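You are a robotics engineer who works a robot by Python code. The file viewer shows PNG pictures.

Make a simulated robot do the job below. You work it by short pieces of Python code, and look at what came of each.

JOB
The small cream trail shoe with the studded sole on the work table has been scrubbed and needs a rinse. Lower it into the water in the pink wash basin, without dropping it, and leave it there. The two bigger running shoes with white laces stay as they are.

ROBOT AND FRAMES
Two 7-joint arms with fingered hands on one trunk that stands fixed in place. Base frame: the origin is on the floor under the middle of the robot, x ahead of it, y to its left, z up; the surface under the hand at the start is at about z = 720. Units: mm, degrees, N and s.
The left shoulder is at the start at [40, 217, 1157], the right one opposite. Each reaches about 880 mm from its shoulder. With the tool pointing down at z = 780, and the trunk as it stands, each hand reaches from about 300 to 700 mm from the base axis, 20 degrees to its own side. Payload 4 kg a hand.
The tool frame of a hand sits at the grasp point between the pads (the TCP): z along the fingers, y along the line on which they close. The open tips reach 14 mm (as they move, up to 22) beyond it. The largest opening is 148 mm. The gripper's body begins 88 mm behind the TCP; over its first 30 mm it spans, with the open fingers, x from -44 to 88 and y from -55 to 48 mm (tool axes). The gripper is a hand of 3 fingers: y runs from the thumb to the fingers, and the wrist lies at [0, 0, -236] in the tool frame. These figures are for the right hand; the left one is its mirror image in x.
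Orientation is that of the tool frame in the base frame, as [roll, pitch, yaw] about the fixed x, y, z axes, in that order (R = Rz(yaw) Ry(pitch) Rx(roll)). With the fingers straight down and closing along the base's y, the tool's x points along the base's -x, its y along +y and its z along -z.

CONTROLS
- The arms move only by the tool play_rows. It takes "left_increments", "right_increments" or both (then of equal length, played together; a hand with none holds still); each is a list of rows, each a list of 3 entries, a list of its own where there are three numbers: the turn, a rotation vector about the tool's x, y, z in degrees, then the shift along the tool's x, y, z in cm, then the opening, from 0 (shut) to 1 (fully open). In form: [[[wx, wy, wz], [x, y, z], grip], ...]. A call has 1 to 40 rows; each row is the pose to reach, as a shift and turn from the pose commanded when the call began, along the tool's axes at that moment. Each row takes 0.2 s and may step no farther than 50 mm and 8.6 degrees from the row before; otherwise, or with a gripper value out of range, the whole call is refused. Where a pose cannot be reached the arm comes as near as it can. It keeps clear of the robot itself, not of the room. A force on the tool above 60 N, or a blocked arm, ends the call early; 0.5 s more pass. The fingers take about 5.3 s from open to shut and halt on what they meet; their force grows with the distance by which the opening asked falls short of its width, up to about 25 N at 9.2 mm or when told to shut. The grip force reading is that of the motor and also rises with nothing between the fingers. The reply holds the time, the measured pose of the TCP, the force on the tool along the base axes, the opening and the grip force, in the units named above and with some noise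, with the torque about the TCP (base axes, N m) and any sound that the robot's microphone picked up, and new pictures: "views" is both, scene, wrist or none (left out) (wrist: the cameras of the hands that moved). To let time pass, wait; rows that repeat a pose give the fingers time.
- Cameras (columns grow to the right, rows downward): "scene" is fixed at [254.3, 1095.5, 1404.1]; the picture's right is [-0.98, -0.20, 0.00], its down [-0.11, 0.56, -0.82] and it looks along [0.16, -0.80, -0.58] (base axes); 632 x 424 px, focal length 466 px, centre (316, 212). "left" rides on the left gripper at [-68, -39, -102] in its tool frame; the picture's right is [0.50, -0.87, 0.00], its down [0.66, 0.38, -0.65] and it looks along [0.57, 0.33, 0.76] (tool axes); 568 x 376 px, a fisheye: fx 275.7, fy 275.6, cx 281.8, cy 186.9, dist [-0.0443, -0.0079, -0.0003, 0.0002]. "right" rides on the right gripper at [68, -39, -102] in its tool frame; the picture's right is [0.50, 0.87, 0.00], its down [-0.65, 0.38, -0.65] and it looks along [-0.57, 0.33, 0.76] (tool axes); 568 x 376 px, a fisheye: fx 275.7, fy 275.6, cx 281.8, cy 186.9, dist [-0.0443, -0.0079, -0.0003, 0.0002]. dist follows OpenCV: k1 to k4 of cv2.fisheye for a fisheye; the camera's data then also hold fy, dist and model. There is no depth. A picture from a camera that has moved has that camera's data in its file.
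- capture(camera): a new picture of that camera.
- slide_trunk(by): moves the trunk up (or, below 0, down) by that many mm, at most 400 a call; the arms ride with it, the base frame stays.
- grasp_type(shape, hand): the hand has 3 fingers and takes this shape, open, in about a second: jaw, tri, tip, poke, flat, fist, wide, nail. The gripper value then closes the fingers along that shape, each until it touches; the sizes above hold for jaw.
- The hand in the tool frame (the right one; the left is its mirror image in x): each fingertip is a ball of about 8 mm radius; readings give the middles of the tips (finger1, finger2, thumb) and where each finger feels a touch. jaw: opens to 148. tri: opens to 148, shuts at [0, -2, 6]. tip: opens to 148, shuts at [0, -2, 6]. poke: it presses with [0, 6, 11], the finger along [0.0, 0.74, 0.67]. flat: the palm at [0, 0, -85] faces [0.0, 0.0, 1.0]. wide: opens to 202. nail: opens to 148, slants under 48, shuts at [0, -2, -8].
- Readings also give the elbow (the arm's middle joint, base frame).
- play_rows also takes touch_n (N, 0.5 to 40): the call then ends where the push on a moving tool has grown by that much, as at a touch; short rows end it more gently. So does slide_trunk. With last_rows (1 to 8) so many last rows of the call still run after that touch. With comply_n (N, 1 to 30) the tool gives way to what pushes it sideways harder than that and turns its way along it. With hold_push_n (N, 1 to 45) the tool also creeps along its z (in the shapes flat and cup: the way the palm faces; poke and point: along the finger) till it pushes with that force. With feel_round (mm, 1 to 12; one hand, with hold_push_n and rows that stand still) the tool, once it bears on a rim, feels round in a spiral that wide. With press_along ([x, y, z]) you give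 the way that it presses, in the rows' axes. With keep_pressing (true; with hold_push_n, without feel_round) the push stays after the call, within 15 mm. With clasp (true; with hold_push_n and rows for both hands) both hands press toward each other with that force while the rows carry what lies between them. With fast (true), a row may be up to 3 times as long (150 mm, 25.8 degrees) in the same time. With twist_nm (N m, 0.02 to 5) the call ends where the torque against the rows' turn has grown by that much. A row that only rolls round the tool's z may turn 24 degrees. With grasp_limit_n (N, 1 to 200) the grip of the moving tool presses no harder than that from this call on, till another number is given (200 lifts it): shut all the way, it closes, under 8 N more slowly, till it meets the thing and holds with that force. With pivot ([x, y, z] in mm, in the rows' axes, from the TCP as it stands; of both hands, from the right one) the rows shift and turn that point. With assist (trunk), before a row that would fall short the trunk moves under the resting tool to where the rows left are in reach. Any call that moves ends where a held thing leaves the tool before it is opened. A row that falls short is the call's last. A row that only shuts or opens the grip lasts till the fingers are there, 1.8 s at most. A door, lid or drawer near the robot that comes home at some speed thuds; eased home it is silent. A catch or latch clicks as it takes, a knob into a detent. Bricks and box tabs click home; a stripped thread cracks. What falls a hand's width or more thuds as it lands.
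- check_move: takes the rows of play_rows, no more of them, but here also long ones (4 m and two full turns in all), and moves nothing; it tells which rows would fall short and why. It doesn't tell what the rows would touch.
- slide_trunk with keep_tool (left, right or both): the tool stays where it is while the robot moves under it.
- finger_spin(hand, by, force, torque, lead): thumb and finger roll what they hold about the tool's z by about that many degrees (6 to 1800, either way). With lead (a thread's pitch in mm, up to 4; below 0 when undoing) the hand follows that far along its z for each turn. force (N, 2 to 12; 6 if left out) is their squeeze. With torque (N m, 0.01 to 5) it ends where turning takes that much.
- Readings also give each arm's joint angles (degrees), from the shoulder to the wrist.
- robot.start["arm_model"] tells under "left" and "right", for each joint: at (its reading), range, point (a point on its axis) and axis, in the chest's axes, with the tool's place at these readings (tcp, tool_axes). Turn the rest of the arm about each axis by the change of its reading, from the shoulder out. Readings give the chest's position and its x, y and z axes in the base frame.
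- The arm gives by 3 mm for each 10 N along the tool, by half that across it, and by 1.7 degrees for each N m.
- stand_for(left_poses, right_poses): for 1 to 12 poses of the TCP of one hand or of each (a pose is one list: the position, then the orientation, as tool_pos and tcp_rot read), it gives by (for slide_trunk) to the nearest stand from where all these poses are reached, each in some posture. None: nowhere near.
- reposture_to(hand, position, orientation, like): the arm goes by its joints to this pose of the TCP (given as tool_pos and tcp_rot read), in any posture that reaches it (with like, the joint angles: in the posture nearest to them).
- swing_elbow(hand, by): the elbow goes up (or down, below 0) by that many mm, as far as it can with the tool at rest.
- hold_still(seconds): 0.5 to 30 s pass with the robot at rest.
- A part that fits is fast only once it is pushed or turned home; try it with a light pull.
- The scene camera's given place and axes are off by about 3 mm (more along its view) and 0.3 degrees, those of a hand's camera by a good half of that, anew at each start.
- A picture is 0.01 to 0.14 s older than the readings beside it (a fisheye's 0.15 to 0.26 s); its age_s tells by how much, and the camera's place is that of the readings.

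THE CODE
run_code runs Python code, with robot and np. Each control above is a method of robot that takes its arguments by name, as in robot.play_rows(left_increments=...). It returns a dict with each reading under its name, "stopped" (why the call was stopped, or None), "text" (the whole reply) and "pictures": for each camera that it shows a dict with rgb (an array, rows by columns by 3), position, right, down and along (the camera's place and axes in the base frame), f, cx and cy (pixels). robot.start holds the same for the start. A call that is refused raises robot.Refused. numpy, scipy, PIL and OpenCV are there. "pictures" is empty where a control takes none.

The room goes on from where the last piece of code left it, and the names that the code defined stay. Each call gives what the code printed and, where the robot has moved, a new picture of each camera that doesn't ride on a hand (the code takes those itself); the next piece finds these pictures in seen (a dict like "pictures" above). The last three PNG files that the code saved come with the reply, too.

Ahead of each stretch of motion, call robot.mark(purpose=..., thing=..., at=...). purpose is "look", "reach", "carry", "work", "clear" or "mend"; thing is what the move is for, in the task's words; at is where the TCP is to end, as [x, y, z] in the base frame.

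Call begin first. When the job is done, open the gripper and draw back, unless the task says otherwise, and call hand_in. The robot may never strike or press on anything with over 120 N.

Request:
begin()

```text
The code runs in /workdir/runs/start0.
t: 0.0
left_tool_pos: [163.8, 587.0, 1143.8]
left_tcp_rot: [-179.9, -0.2, 180.0]
left_wrist_force: [-0.2, -0.1, -0.1]
left_moment: [-0.01, 0.0, 0.0]
left_width: 148.0
left_grasp_force: 0.1
left_shape: jaw
left_fingertips: [[-70.8, 40.4, 6.9], [71.4, 40.9, 5.8], [-0.3, -81.2, 6.0]]
left_joint angles: [126.5, 17.0, 68.8, 103.8, 19.7, 108.7, 107.9]
left_elbow: [308.9, 350.4, 1367.0]
right_tool_pos: [521.3, 6.5, 1089.3]
right_tcp_rot: [180.0, -0.1, 179.9]
right_wrist_force: [-0.2, 0.0, 0.0]
right_moment: [0.01, 0.02, 0.01]
right_width: 147.7
right_grasp_force: 0.0
right_shape: jaw
right_fingertips: [[71.3, 41.3, 6.2], [-71.3, 41.2, 6.1], [0.7, -82.5, 5.7]]
right_joint angles: [110.6, 7.8, -91.6, 73.8, -111.2, 119.2, 116.5]
right_elbow: [382.2, -234.3, 1284.1]
trunk travel left (down, up): [-328.0, 178.0]
chest position: [4.5, 2.5, 1156.4]
chest axes: [[1.0, 0.0, -0.0042], [0.0, 1.0, -0.0017], [0.0042, 0.0017, 1.0]]
at 0 s; pictures: scene
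```

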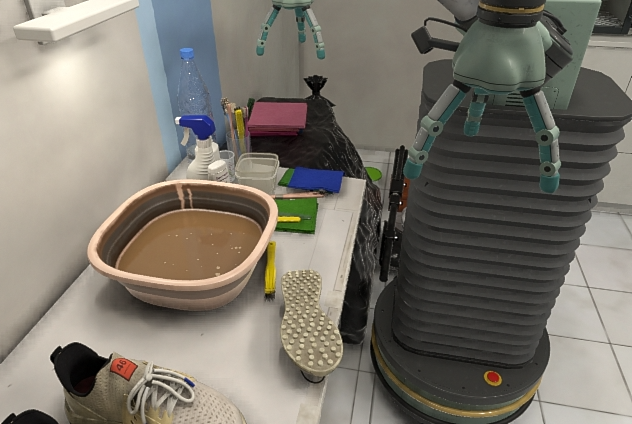

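```python
from PIL import Image
import numpy as np
print(robot.start.keys())
print(robot.start['arm_model'])
P={}
for c in ['scene','left','right']:
    r=robot.capture(camera=c)
    p=r['pictures'][c]; P[c]=p
    print(c,{k:v for k,v in p.items() if k!='rgb'})
    im=Image.fromarray(p['rgb']); im=im.resize((im.width*2,im.height*2),Image.LANCZOS); im.save(f'{c}0.png')
```

```text
dict_keys(['stopped', 'text', 't', 'left_tool_pos', 'left_tcp_rot', 'left_wrist_force', 'left_moment', 'left_width', 'left_grasp_force', 'left_shape', 'left_fingertips', 'left_joint angles', 'left_elbow', 'right_tool_pos', 'right_tcp_rot', 'right_wrist_force', 'right_moment', 'right_width', 'right_grasp_force', 'right_shape', 'right_fingertips', 'right_joint angles', 'right_elbow', 'trunk travel left (down, up)', 'chest position', 'chest axes', 'pictures', 'arm_model'])
{'left': {'at': [126.48, 17.02, 68.83, 103.84, 19.66, 108.67, 107.86], 'range': [[-66.0, 170.0], [-23.0, 147.0], [-147.0, 147.0], [2.0, 144.0], [-164.0, 164.0], [-164.0, 164.0], [-172.0, 172.0]], 'point': [[35.2, 144.5, 1.2], [35.2, 214.6, 1.3], [119.2, 246.6, 64.0], [302.1, 348.0, 214.1], [267.5, 433.6, 230.6], [153.1, 584.0, 228.2], [153.6, 584.1, 173.2]], 'axis': [[0.0, -1.0, -0.0017], [-0.5978, -0.0014, 0.8016], [-0.7665, -0.2918, -0.5721], [-0.4728, -0.3466, 0.8101], [0.6054, -0.7958, 0.0128], [-0.2693, -0.8253, 0.4963], [-0.0074, -0.0023, 1.0]], 'slides': [False, False, False, False, False, False, False], 'tcp': [154.9, 584.5, -7.5], 'tool_axes': [[-1.0, 0.0, -0.0074], [0.0, 1.0, 0.0023], [0.0074, 0.0023, -1.0]]}, 'right': {'at': [110.64, 7.83, -91.65, 73.81, -111.15, 119.17, 116.47], 'range': [[-66.0, 170.0], [-23.0, 147.0], [-147.0, 147.0], [2.0, 144.0], [-164.0, 164.0], [-164.0, 164.0], [-172.0, 172.0]], 'point': [[35.2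, -148.4, 0.7], [35.2, -218.5, 0.6], [136.6, -233.5, 39.3], [377.4, -238.7, 130.2], [437.6, -169.9, 150.9], [511.3, 2.6, 173.7], [511.7, 2.7, 118.7]], 'axis': [[0.0, -1.0, -0.0017], [0.3564, 0.0016, -0.9343], [0.9256, -0.1369, 0.3529], [-0.3526, 0.0269, 0.9354], [0.3902, 0.9128, 0.1208], [-0.3816, 0.7773, -0.5002], [0.0067, 0.0032, -1.0]], 'slides': [False, False, False, False, False, False, False], 'tcp': [512.9, 3.3, -61.9], 'tool_axes': [[-1.0, 0.0013, -0.0067], [0.0013, 1.0, 0.0032], [0.0067, 0.0032, -1.0]]}}
scene {'position': array([ 254.3, 1095.5, 1404.1]), 'right': array([-0.9803, -0.1975,  0.    ]), 'down': array([-0.1136,  0.5639, -0.818 ]), 'along': array([ 0.1615, -0.8019, -0.5752]), 'f': 466.2, 'cx': 316.0, 'cy': 212.0, 'age_s': 0.1}
left {'position': array([ 231.8,  549.3, 1246.5]), 'right': array([-0.4999, -0.8661,  0.0013]), 'down': array([-0.6546,  0.3789,  0.6541]), 'along': array([-0.567 ,  0.3261, -0.7564]), 'f': 275.7, 'cx': 281.8, 'cy': 186.9, 'fy': 275.6, 'dist': array([-0.0443, -0.0079, -0.0003,  0.0002]), 'model': 'fisheye', 'age_s': 0.175}
right {'position': array([ 454.6,  -33.7, 1190.9]), 'right': array([-4.994e-01,  8.664e-01,  3.000e-04]), 'down': array([0.6565, 0.3783, 0.6526]), 'along': array([ 0.5653,  0.3261, -0.7577]), 'f': 275.7, 'cx': 281.8, 'cy': 186.9, 'fy': 275.6, 'dist': array([-0.0443, -0.0079, -0.0003,  0.0002]), 'model': 'fisheye', 'age_s': 0.207}
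at 0 s; pictures: scene0.png, left0.png, right0.png
```

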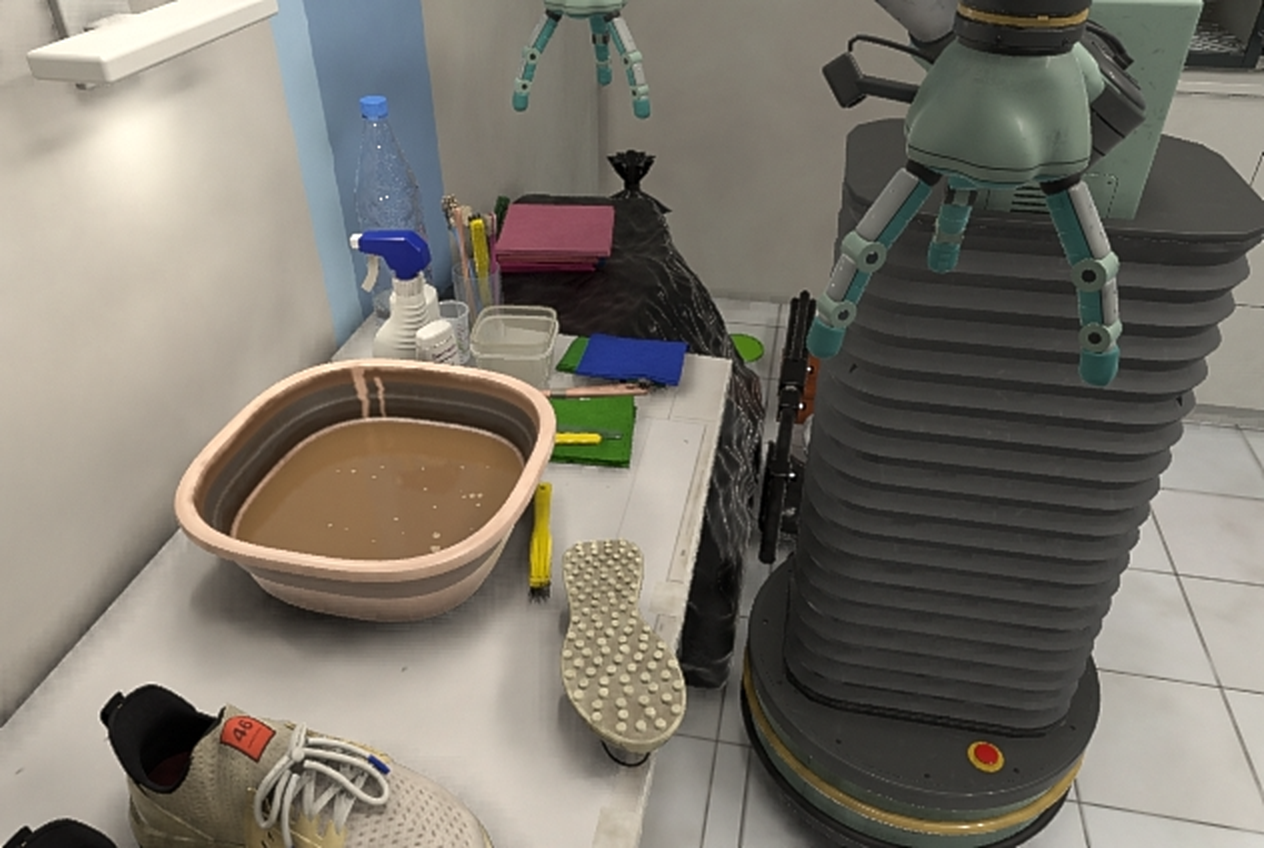

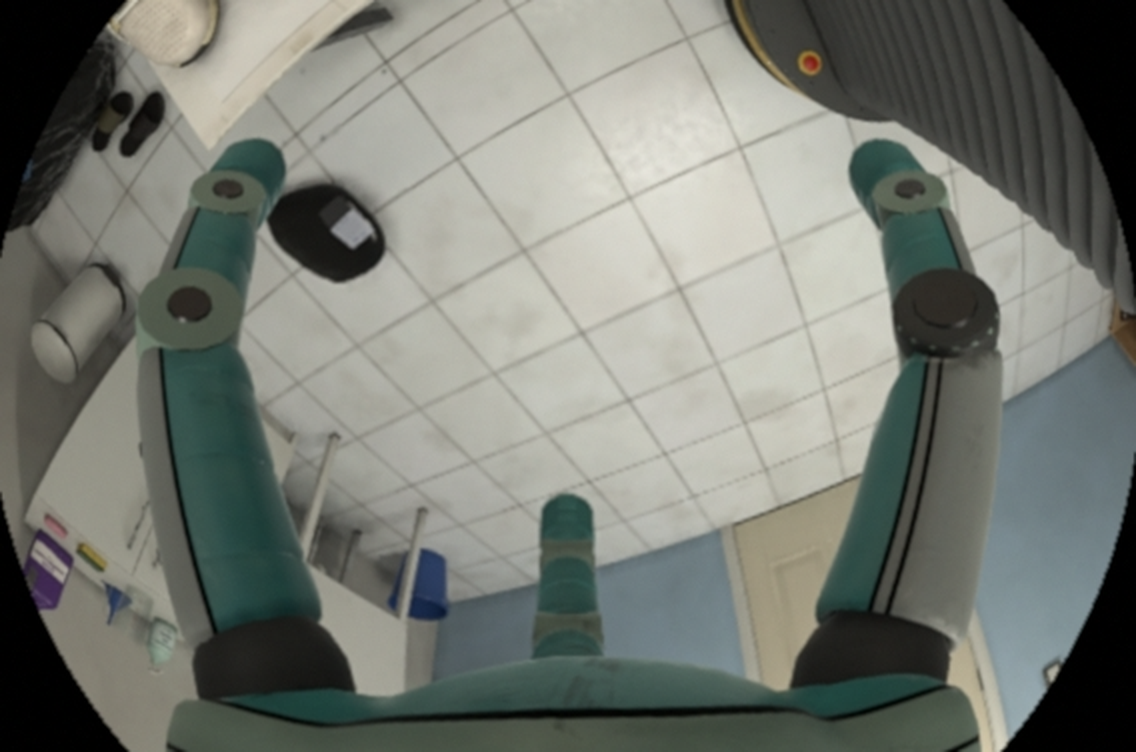

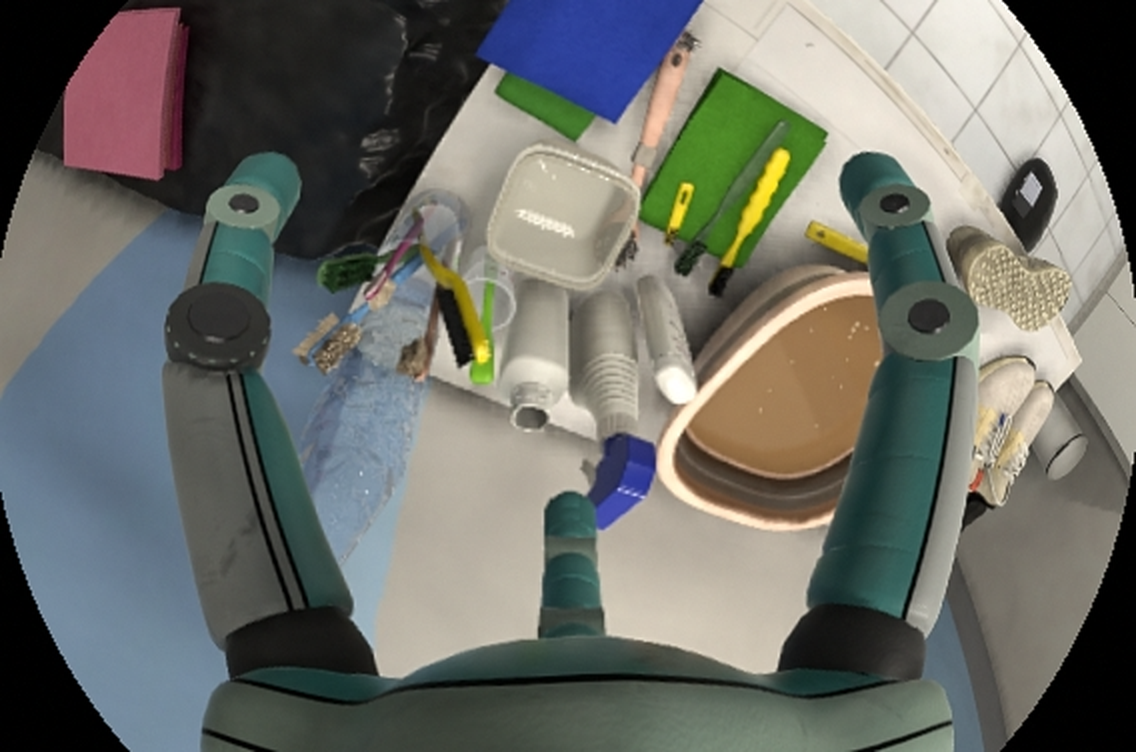

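```python
import cv2
from scipy.spatial.transform import Rotation as Rot
np.set_printoptions(precision=1,suppress=True)
def ray(p,u,v):
    if p.get('model')=='fisheye':
        K=np.array([[p['f'],0,p['cx']],[0,p['fy'],p['cy']],[0,0,1]])
        xd=(u-p['cx'])/p['f']; yd=(v-p['cy'])/p['fy']; td=np.hypot(xd,yd); k=p['dist']; t=td
        for i in range(30):
            t=td/(1+k[0]*t**2+k[1]*t**4+k[2]*t**6+k[3]*t**8)
        d=np.array([np.sin(t)*xd/max(td,1e-9),np.sin(t)*yd/max(td,1e-9),np.cos(t)])
    else:
        d=np.array([(u-p['cx'])/p['f'],(v-p['cy'])/p['f'],1])
    w=d[0]*p['right']+d[1]*p['down']+d[2]*p['along']
    return np.array(p['position'],float), w/np.linalg.norm(w)
def onz(p,u,v,z):
    o,d=ray(p,u,v); return o+d*(z-o[2])/d[2]
def proj(p,X):
    q=np.array(X,float)-p['position']; x,y,z=q@p['right'],q@p['down'],q@p['along']
    if p.get('model')=='fisheye':
        r=np.hypot(x,y); t=np.arctan2(r,z); k=p['dist']; td=t*(1+k[0]*t**2+k[1]*t**4+k[2]*t**6+k[3]*t**8)
        return np.array([p['cx']+p['f']*td*x/max(r,1e-9),p['cy']+p['fy']*td*y/max(r,1e-9)])
    return np.array([p['cx']+p['f']*x/z,p['cy']+p['f']*y/z])
def tri(*obs):
    A=np.zeros((3,3));b=np.zeros(3);rs=[]
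    for p,u,v in obs:
        o,d=ray(p,u,v);M=np.eye(3)-np.outer(d,d);A+=M;b+=M@o;rs.append((o,M))
    X=np.linalg.solve(A,b)
    return X,[round(float(np.linalg.norm(M@(X-o))),1) for o,M in rs]
def crop(p,box,s,name,grid=10):
    x0,y0,x1,y1=box
    im=cv2.resize(p['rgb'][y0:y1,x0:x1],None,fx=s,fy=s,interpolation=cv2.INTER_CUBIC).copy()
    if grid:
        for x in range((x0//grid+1)*grid,x1,grid):
            X=int((x-x0+0.5)*s); cv2.line(im,(X,0),(X,8),(255,0,0),1); 
            if x%(2*grid)==0: cv2.putText(im,str(x),(X-12,20),0,0.4,(255,0,0),1)
        for y in range((y0//grid+1)*grid,y1,grid):
            Y=int((y-y0+0.5)*s); cv2.line(im,(0,Y),(8,Y),(255,0,0),1)
            if y%(2*grid)==0: cv2.putText(im,str(y),(10,Y+4),0,0.4,(255,0,0),1)
    Image.fromarray(im).save(name); return im
crop(P['scene'],(250,250,370,400),7,'a.png')
crop(P['right'],(455,95,555,195),9,'b.png')
crop(P['scene'],(70,160,300,325),5,'c.png');
```

```text
at 0 s; pictures: a.png, b.png, c.png
```

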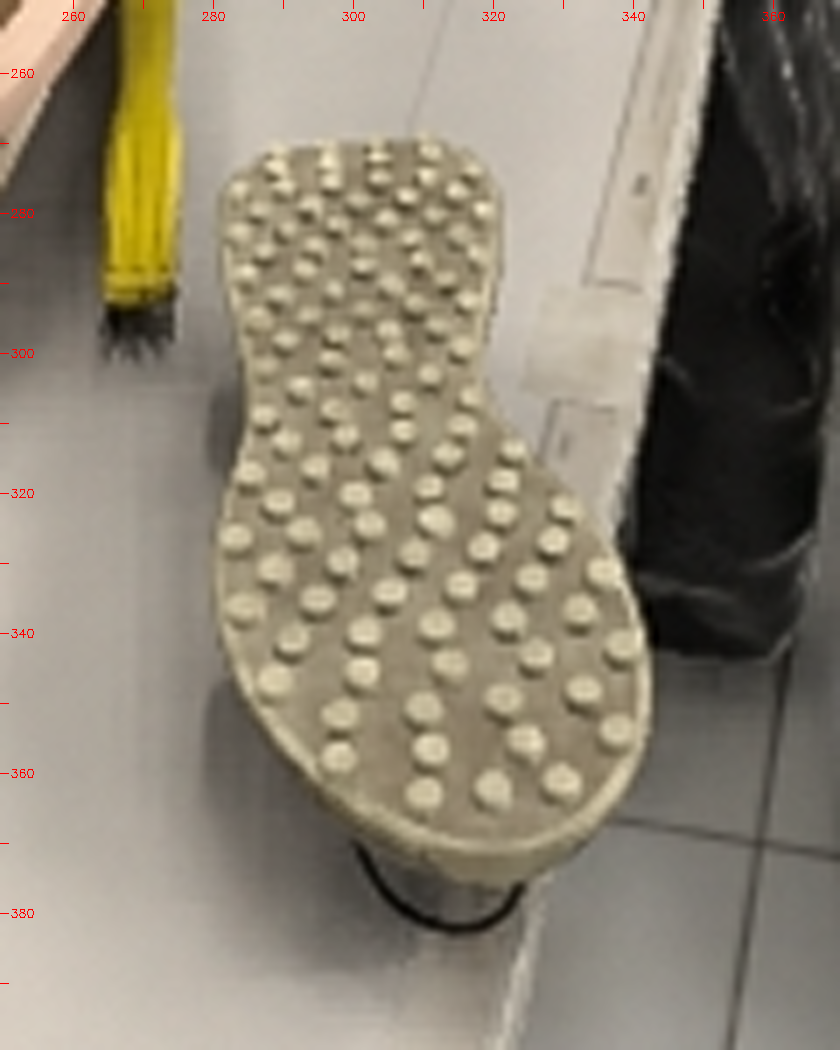

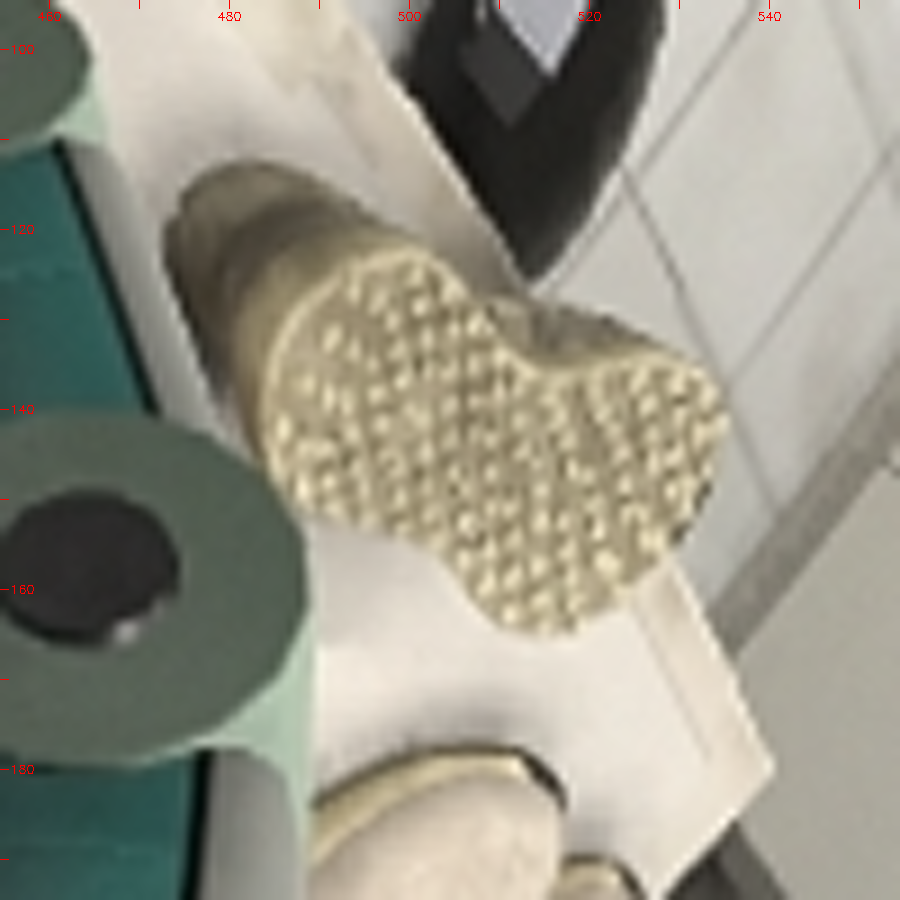

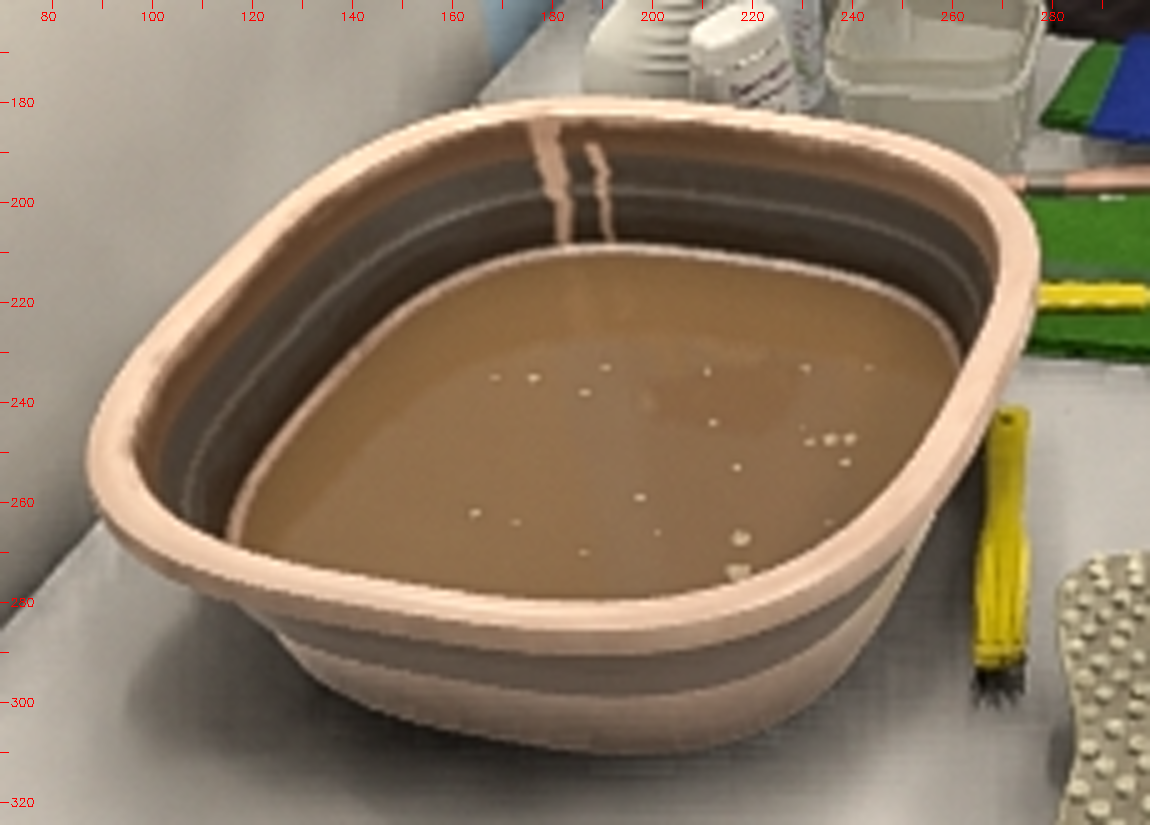

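```python
S=P['scene'];R0=P['right']
def c2p(pts,box,s): return [((x/s)+box[0]-0.5,(y/s)+box[1]-0.5) for x,y in pts]
soleS=c2p([(222,200),(235,172),(275,148),(350,143),(430,140),(475,158),(498,195),(498,260),(488,330),(487,395),(520,440),(575,495),(620,560),(648,640),(650,720),(625,785),(575,830),(500,850),(430,845),(350,808),(280,745),(235,670),(216,590),(222,520),(245,440),(247,380),(230,290)],(250,250),7)
soleR=c2p([(265,400),(275,340),(310,290),(360,260),(415,252),(455,285),(500,345),(540,375),(600,365),(660,352),(705,372),(728,410),(715,480),(680,545),(620,595),(560,632),(505,625),(465,590),(430,548),(370,528),(310,515),(275,470)],(455,95),9)
from scipy.optimize import minimize
def onplane(p,u,v,pl):
    o,d=ray(p,u,v) # z = a + b (x-370) + c (y-380)
    a,b,c=pl
    n=np.array([-b,-c,1]); k=a-b*370-c*380
    return o+d*(k-n@o)/(n@d)
def pd(A,B):
    B=B[:,:2].astype(np.float32)
    return np.array([cv2.pointPolygonTest(B,(float(a[0]),float(a[1])),True) for a in A])
def cost(pl):
    A=np.array([onplane(S,u,v,pl) for u,v in soleS]);B=np.array([onplane(R0,u,v,pl) for u,v in soleR])
    return np.mean(pd(A,B)**2)+np.mean(pd(B,A)**2)
best=min((minimize(cost,[z,0,c],method='Nelder-Mead',options=dict(initial_simplex=np.array([[z,0,c],[z+10,0,c],[z,.1,c],[z,0,c+.1]]))) for z in(780,800,820) for c in(-.2,0,.2)),key=lambda r:r.fun)
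print(best.x.round(3).tolist(),best.fun)
pl=best.x
A=np.array([onplane(S,u,v,pl) for u,v in soleS]);B=np.array([onplane(R0,u,v,pl) for u,v in soleR])
print(A);print(B)
# table points
print('green corner',tri((S,315,232),(R0,413,67)), tri((S,317.5,198),(R0,360.5,35)))
print('brush end',tri((S,271,242),(R0,405,114)))
import matplotlib; matplotlib.use('Agg')
```

```text
[791.294, -0.03, -0.038] 77.3343144795971
[[449.8 462.8 785.8]
 [449.  451.6 786.2]
 [440.4 440.7 786.9]
 [420.1 435.4 787.7]
 [398.3 430.7 788.5]
 [384.5 435.7 788.8]
 [375.5 448.8 788.5]
 [370.9 472.7 787.8]
 [368.7 497.8 786.9]
 [364.6 519.7 786.2]
 [353.6 532.9 786. ]
 [336.9 548.  786. ]
 [322.7 565.9 785.7]
 [312.4 588.1 785.2]
 [308.5 610.3 784.5]
 [311.4 628.5 783.7]
 [320.6 642.1 782.9]
 [336.2 650.  782.1]
 [351.8 651.4 781.6]
 [371.7 645.1 781.3]
 [391.4 631.5 781.2]
 [406.9 613.  781.4]
 [417.4 591.1 781.9]
 [421.4 570.2 782.6]
 [422.2 544.4 783.5]
 [426.7 524.9 784.1]
 [439.1 495.  784.9]]
[[427.4 442.7 787.2]
 [415.5 430.  788. ]
 [399.9 427.5 788.6]
 [383.9 434.6 788.8]
 [369.6 449.2 788.7]
 [364.7 470.8 788. ]
 [362.3 503.4 786.9]
 [355.9 527.4 786.2]
 [336.6 547.6 786. ]
 [315.4 568.3 785.8]
 [303.  595.5 785.2]
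 [300.4 620.9 784.3]
 [315.8 642.6 783. ]
 [338.4 652.3 782. ]
 [366.9 643.6 781.5]
 [392.  630.4 781.2]
 [406.9 602.4 781.8]
 [411.9 571.9 782.8]
 [413.8 542.9 783.8]
 [425.3 514.2 784.6]
 [436.9 489.5 785.2]
 [437.  465.  786.1]]
green corner (array([429.5, 230.8, 725.3]), [1.4, 1.4]) (array([446. , 108.4, 741.1]), [3.1, 3.1])
brush end (array([519.2, 286.2, 723. ]), [4.8, 4.8])
Traceback (most recent call last):
  File "code3", line 26, in <module>
    import matplotlib; matplotlib.use('Agg')
    ^^^^^^^^^^^^^^^^^
ModuleNotFoundError: No module named 'matplotlib'
at 0 s; pictures: none, as the robot has not moved
```

```python
st=robot.start
def Rm(rpy): return Rot.from_euler('xyz',rpy,degrees=True).as_matrix()
for h in['left','right']:
    Rr=Rm(st[h+'_tcp_rot']);t=np.array(st[h+'_tool_pos'])
    for f in st[h+'_fingertips']:
        print(h,proj(S,t+Rr@np.array(f)), proj(P[h],t+Rr@np.array(f)))
def projN(p,X):
    q=X-p['position']; x,y,z=q@p['right'],q@p['down'],q@p['along']
    if p.get('model')=='fisheye':
        r=np.hypot(x,y); t=np.arctan2(r,z); k=p['dist']; td=t*(1+k[0]*t**2+k[1]*t**4+k[2]*t**6+k[3]*t**8)
        return p['cx']+p['f']*td*x/np.maximum(r,1e-9),p['cy']+p['fy']*td*y/np.maximum(r,1e-9)
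    return p['cx']+p['f']*x/z,p['cy']+p['f']*y/z
def ortho(p,z,xr,yr,s=1.5,g=50):
    # image: columns = x increasing, rows = y decreasing
    xs=np.arange(xr[0],xr[1],1/s);ys=np.arange(yr[1],yr[0],-1/s)
    X,Y=np.meshgrid(xs,ys);u,v=projN(p,np.stack([X,Y,np.full_like(X,z)],-1))
    im=cv2.remap(p['rgb'],u.astype(np.float32),v.astype(np.float32),cv2.INTER_CUBIC)
    for x in range(int(np.ceil(xr[0]/g)*g),xr[1],g):
        X_=int((x-xr[0])*s); im[:,X_]=im[:,X_]*0.6+np.array([100,0,0]); cv2.putText(im,str(x),(X_+2,12),0,0.4,(255,0,0),1)
    for y in range(int(np.ceil(yr[0]/g)*g)+g,yr[1],g):
        Y_=int((yr[1]-y)*s); im[Y_]=im[Y_]*0.6+np.array([100,0,0]); cv2.putText(im,str(y),(2,Y_-2),0,0.4,(255,0,0),1)
    return im
Image.fromarray(np.hstack([ortho(S,720,(250,950),(-100,950),.9),ortho(R0,720,(250,950),(-100,950),.9)])).save('a.png')
Image.fromarray(np.hstack([ortho(S,830,(400,900),(150,650),1.3),ortho(R0,830,(400,900),(150,650),1.3)])).save('b.png')
im1=crop(S,(240,10,340,70),6,'c.png');im2=crop(S,(400,150,570,210),6,'c.png')
Image.fromarray(np.hstack([im1,im2])).save('c.png')
```

```text
left [415.1 174. ] [132.9  91.9]
left [549.3 186.2] [283.9 259.1]
left [472.2 132.3] [435.5  94. ]
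right [322.6  57.3] [439.   95.7]
right [262.1  53.6] [283.9 260.3]
right [304.2  40.7] [129.5  93.3]
at 0 s; pictures: a.png, b.png, c.png
```

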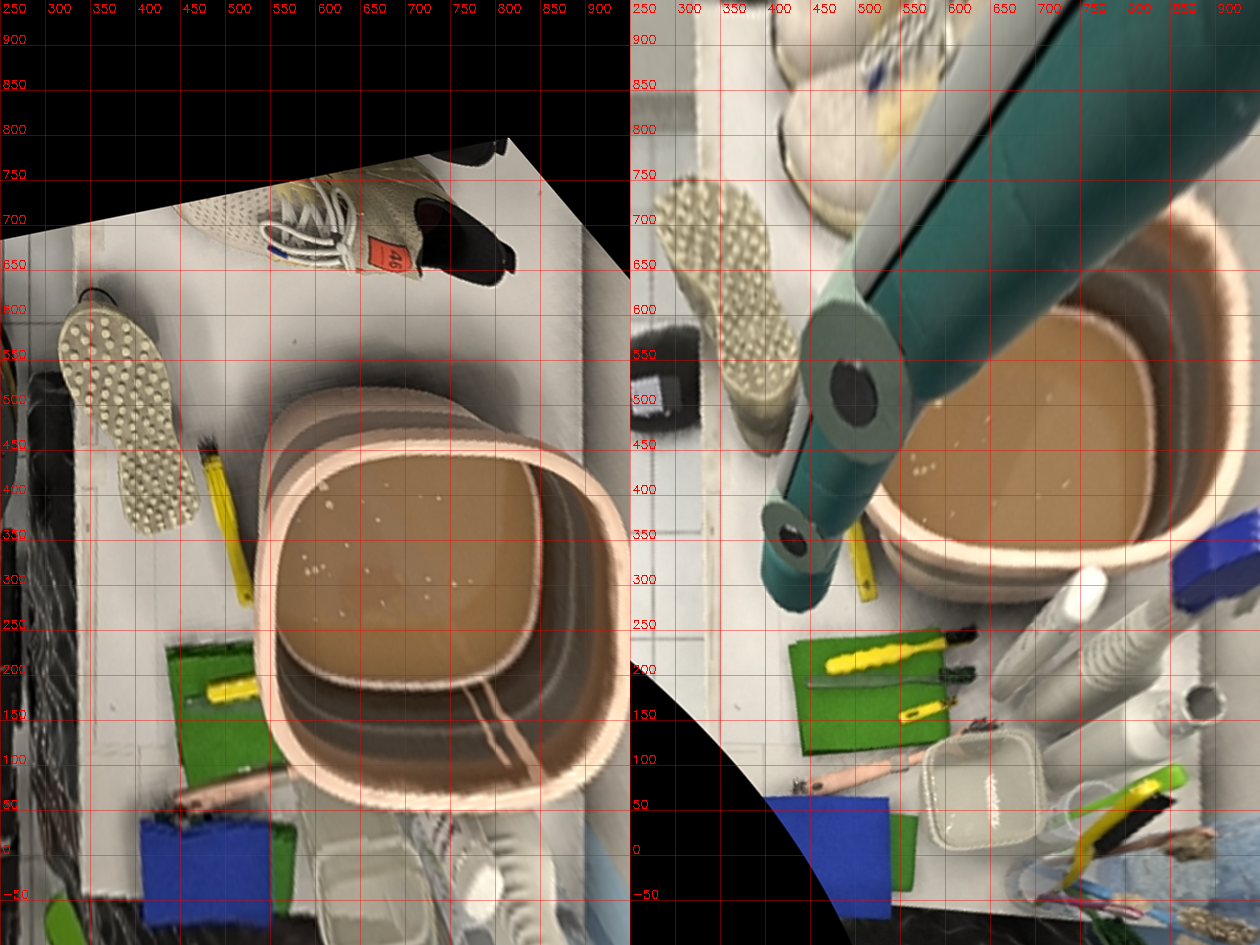

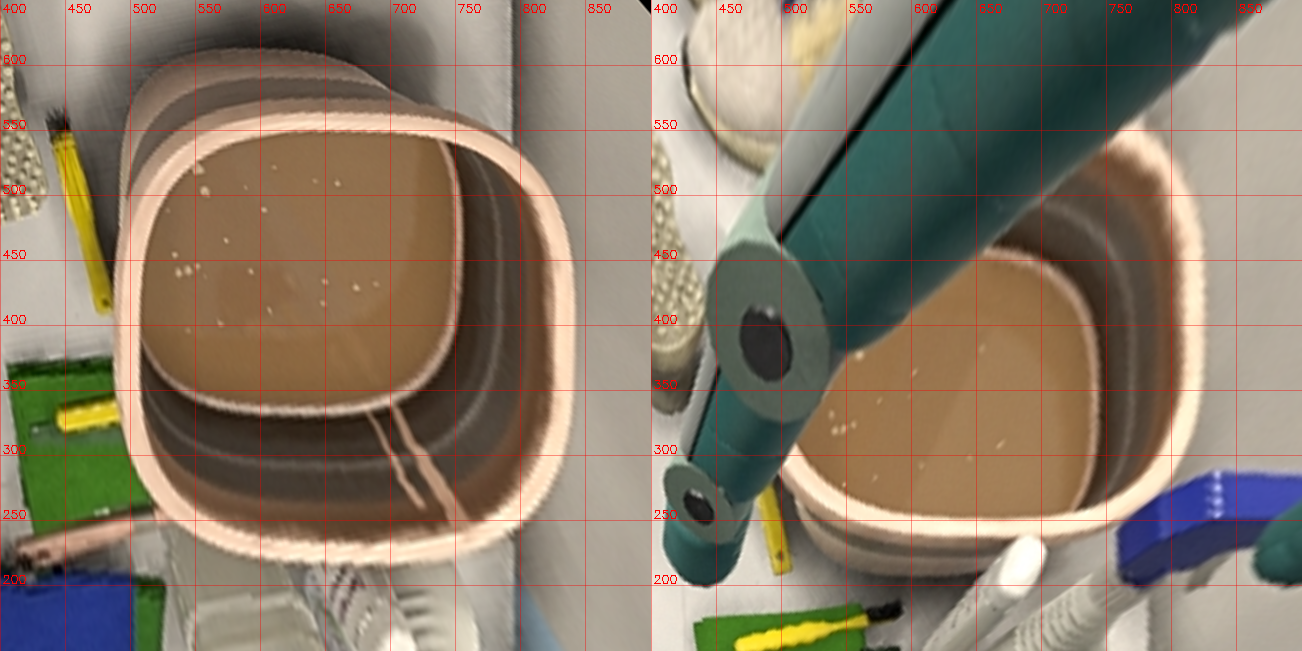

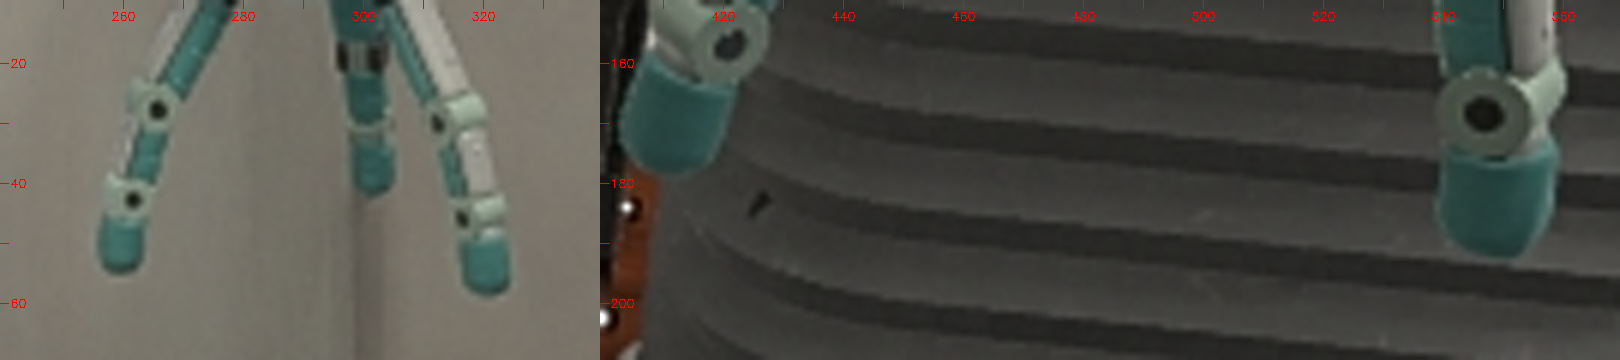

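```python
def fixS(p):
    q=dict(p);q['cx']=p['cx']-2.3;q['cy']=p['cy']-2.4;return q
S=fixS(P['scene'])
best=min((minimize(cost,[z,0,c],method='Nelder-Mead',options=dict(initial_simplex=np.array([[z,0,c],[z+10,0,c],[z,.1,c],[z,0,c+.1]]))) for z in(780,800,820) for c in(-.2,0,.2)),key=lambda r:r.fun)
print(best.x.round(3).tolist(),best.fun); pl=best.x
print('green corner',tri((S,315,232),(R0,413,67)))
print('brush end',tri((S,271,242),(R0,405,114)))
zz=pl[0]-4
Image.fromarray(np.hstack([ortho(S,zz,(250,500),(380,700),2.5),ortho(R0,zz,(250,500),(380,700),2.5)])).save('a.png')
Image.fromarray(np.hstack([ortho(S,840,(400,900),(150,650),1.3),ortho(R0,840,(400,900),(150,650),1.3)])).save('b.png')
Image.fromarray(np.hstack([ortho(S,775,(400,900),(150,650),1.3),ortho(R0,775,(400,900),(150,650),1.3)])).save('c.png')
```

```text
[788.268, -0.025, -0.03] 24.848791592759
green corner (array([426.4, 233.1, 720.4]), [1.5, 1.5])
brush end (array([516.6, 288.2, 718.7]), [1.6, 1.6])
at 0 s; pictures: a.png, b.png, c.png
```

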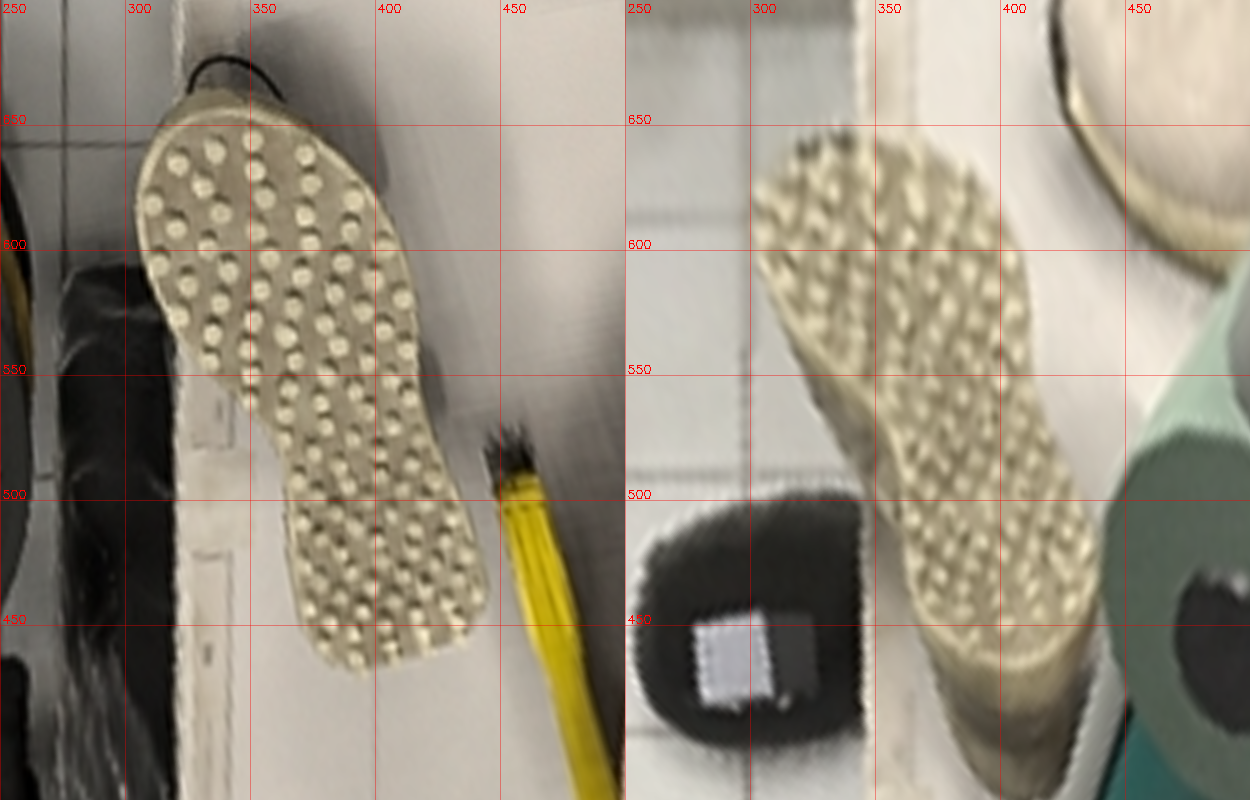

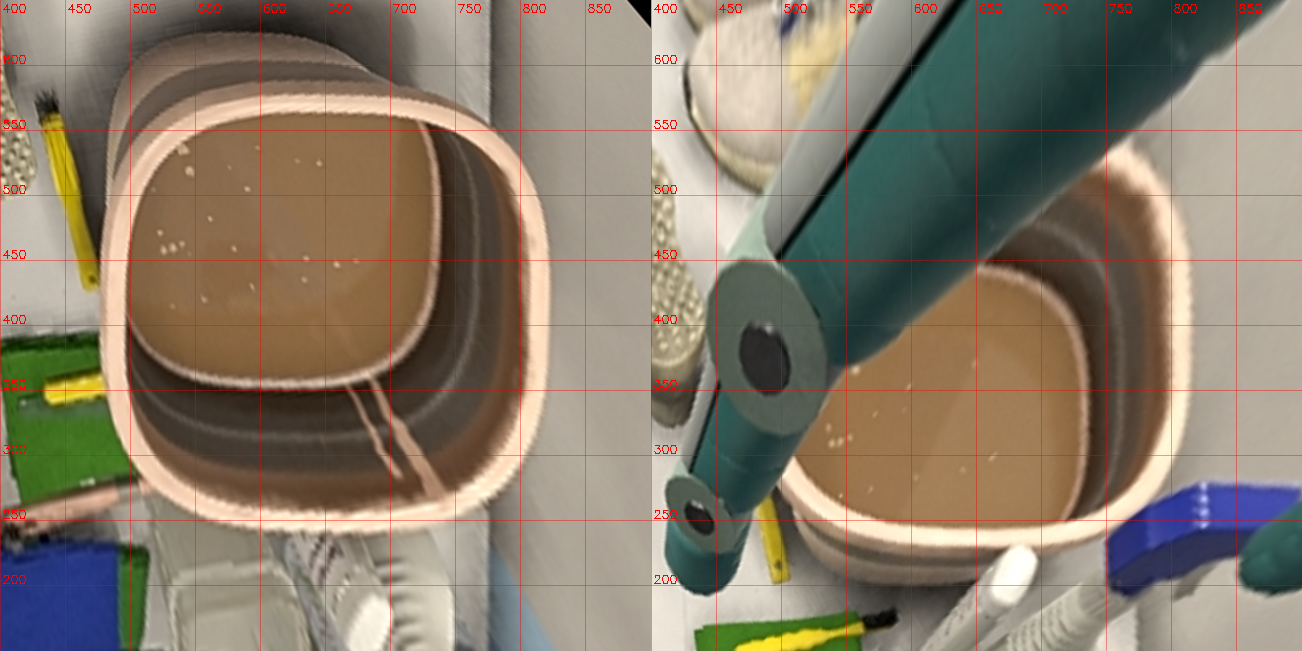

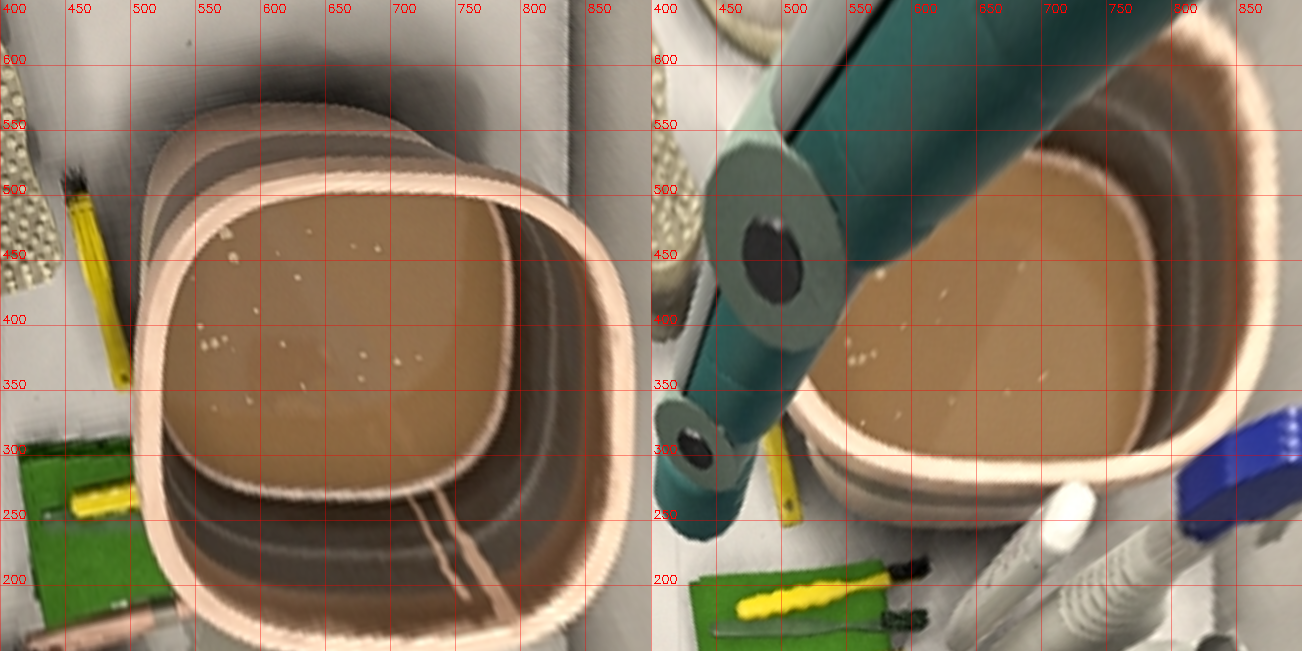

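```python
def toolR(ydeg,tilt,tdir=None):
    a=np.radians(ydeg); y=np.array([np.cos(a),np.sin(a),0]); z=np.array([0,0,-1.]); x=np.cross(y,z)
    R=np.stack([x,y,z],1)
    b=np.radians(ydeg if tdir is None else tdir); n=np.array([np.cos(b),np.sin(b),0])
    ax=np.cross(z,n)
    return Rot.from_rotvec(ax*np.radians(tilt)).as_matrix()@R
def rpy(R): return Rot.from_matrix(R).as_euler('xyz',degrees=True)
def row(p0,R0_,p,R,g):
    return [Rot.from_matrix(R0_.T@R).as_rotvec(degrees=True).tolist(),(R0_.T@(np.array(p,float)-p0)/10).tolist(),float(g)]
pL=np.array(st['left_tool_pos']);RL=Rm(st['left_tcp_rot'])
for yd in (15,30,45):
  for tilt in (0,6,9,12,15):
    Rp=toolR(yd,tilt); n=np.array([np.cos(np.radians(yd)),np.sin(np.radians(yd)),0])
    pp=np.array([657,401,772])+n*13
    r=robot.stand_for(left_poses=[list(pp)+list(rpy(Rp))])
    print(yd,tilt,r['text'][:200])
rows=[row(pL,RL,[385,528,900],toolR(15,12),.9),row(pL,RL,[405,533,770],toolR(15,12),.9),row(pL,RL,[405,533,920],toolR(15,12),.9),row(pL,RL,[668,408,920],toolR(35,12),.9),row(pL,RL,[668,408,768],toolR(35,12),.9)]
print(robot.check_move(left_increments=rows)['text'])
```

```text
15 0 by: None
15 6 by: None
15 9 by: None
15 12 by: -100.0
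15 15 by: -100.0
30 0 by: None
30 6 by: None
30 9 by: None
30 12 by: -100.0
30 15 by: -100.0
45 0 by: None
45 6 by: None
45 9 by: None
45 12 by: None
45 15 by: -100.0
every row is in reach
left fingertips at the last pose, as now bent (base frame): [[743.0, 374.0, 775.0], [662.0, 491.0, 775.0], [604.0, 364.0, 749.0]]
at 0 s; pictures: scene
```

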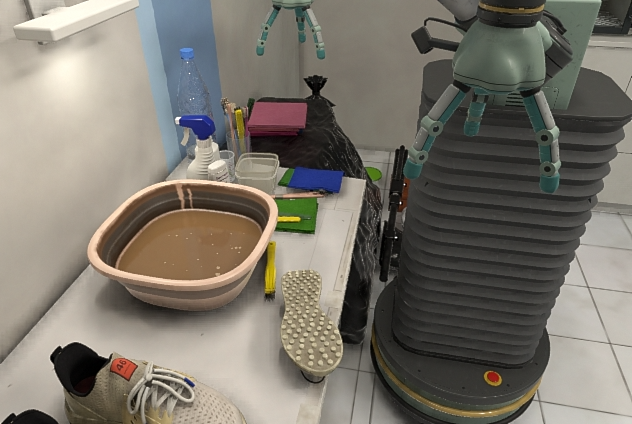

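```python
from scipy.spatial.transform import Slerp
cmd={'p':pL.copy(),'R':RL.copy(),'g':1.0}
def ease(n): 
    t=np.arange(1,n+1)/n; return (1-np.cos(np.pi*t))/2
def seg(p0,Ra,p1,Rb,n,g0,g1,ctrl=None,e=ease):
    sl=Slerp([0,1],Rot.from_matrix([Ra,Rb]));out=[]
    p0=np.array(p0,float);p1=np.array(p1,float)
    for s in e(n):
        p=p0+(p1-p0)*s if ctrl is None else (1-s)**2*p0+2*s*(1-s)*np.array(ctrl,float)+s*s*p1
        out.append((p,sl(min(s,1)).as_matrix(),g0+(g1-g0)*s))
    return out
def show(r):
    print('stopped:',r['stopped'])
    print('\n'.join(l for l in r['text'].split('\n') if not l.startswith('right_')))
def play(poses,**kw):
    rows=[row(cmd['p'],cmd['R'],p,R,g) for p,R,g in poses]
    r=robot.play_rows(left_increments=rows,**kw)
    if r['stopped']: cmd.update(p=np.array(r['left_tool_pos']),R=Rm(r['left_tcp_rot']))
    else: cmd.update(p=np.array(poses[-1][0]),R=poses[-1][1],g=poses[-1][2])
    show(r); return r
Rg=toolR(12,11)
pre=np.array([398,532,875.])
poses=seg(cmd['p'],cmd['R'],pre,Rg,16,1,1,ctrl=[340,540,1020])
print(robot.check_move(left_increments=[row(cmd['p'],cmd['R'],*q) for q in poses])['text'])
robot.mark(purpose='reach',thing='small cream trail shoe',at=[403,533,770])
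r=play(poses)
L1=robot.capture(camera='left')['pictures']['left']
Image.fromarray(L1['rgb']).resize((1136,752),Image.LANCZOS).save('a.png')
Image.fromarray(np.hstack([ortho(S,790,(250,500),(380,700),2.5),ortho(L1,790,(250,500),(380,700),2.5)])).save('b.png')
```

```text
every row is in reach
left fingertips at the last pose, as now bent (base frame): [[454.0, 472.0, 880.0], [424.0, 611.0, 880.0], [321.0, 516.0, 856.0]]
stopped: None
t: 4.5
left_tool_pos: [398.7, 532.7, 878.7]
left_tcp_rot: [168.9, 0.1, 101.9]
left_wrist_force: [0.6, 0.0, -0.3]
left_moment: [0.0, 0.01, 0.03]
left_width: 148.0
left_grasp_force: 0.1
left_shape: jaw
left_fingertips: [[-70.8, 40.4, 6.9], [71.4, 40.9, 5.8], [-0.3, -81.2, 6.0]]
left_joint angles: [98.8, 2.8, 107.2, 106.9, 73.3, 85.9, 55.4]
left_elbow: [401.5, 263.9, 1204.7]
left joints allow a turn about the tool's z of: [270.0, -120.0]
trunk travel left (down, up): [-328.0, 178.0]
chest position: [5.2, 0.4, 1155.2]
chest axes: [[1.0, 0.0, -0.0049], [0.0, 1.0, -0.0013], [0.0049, 0.0013, 1.0]]
at 5 s; pictures: scene, a.png, b.png
```

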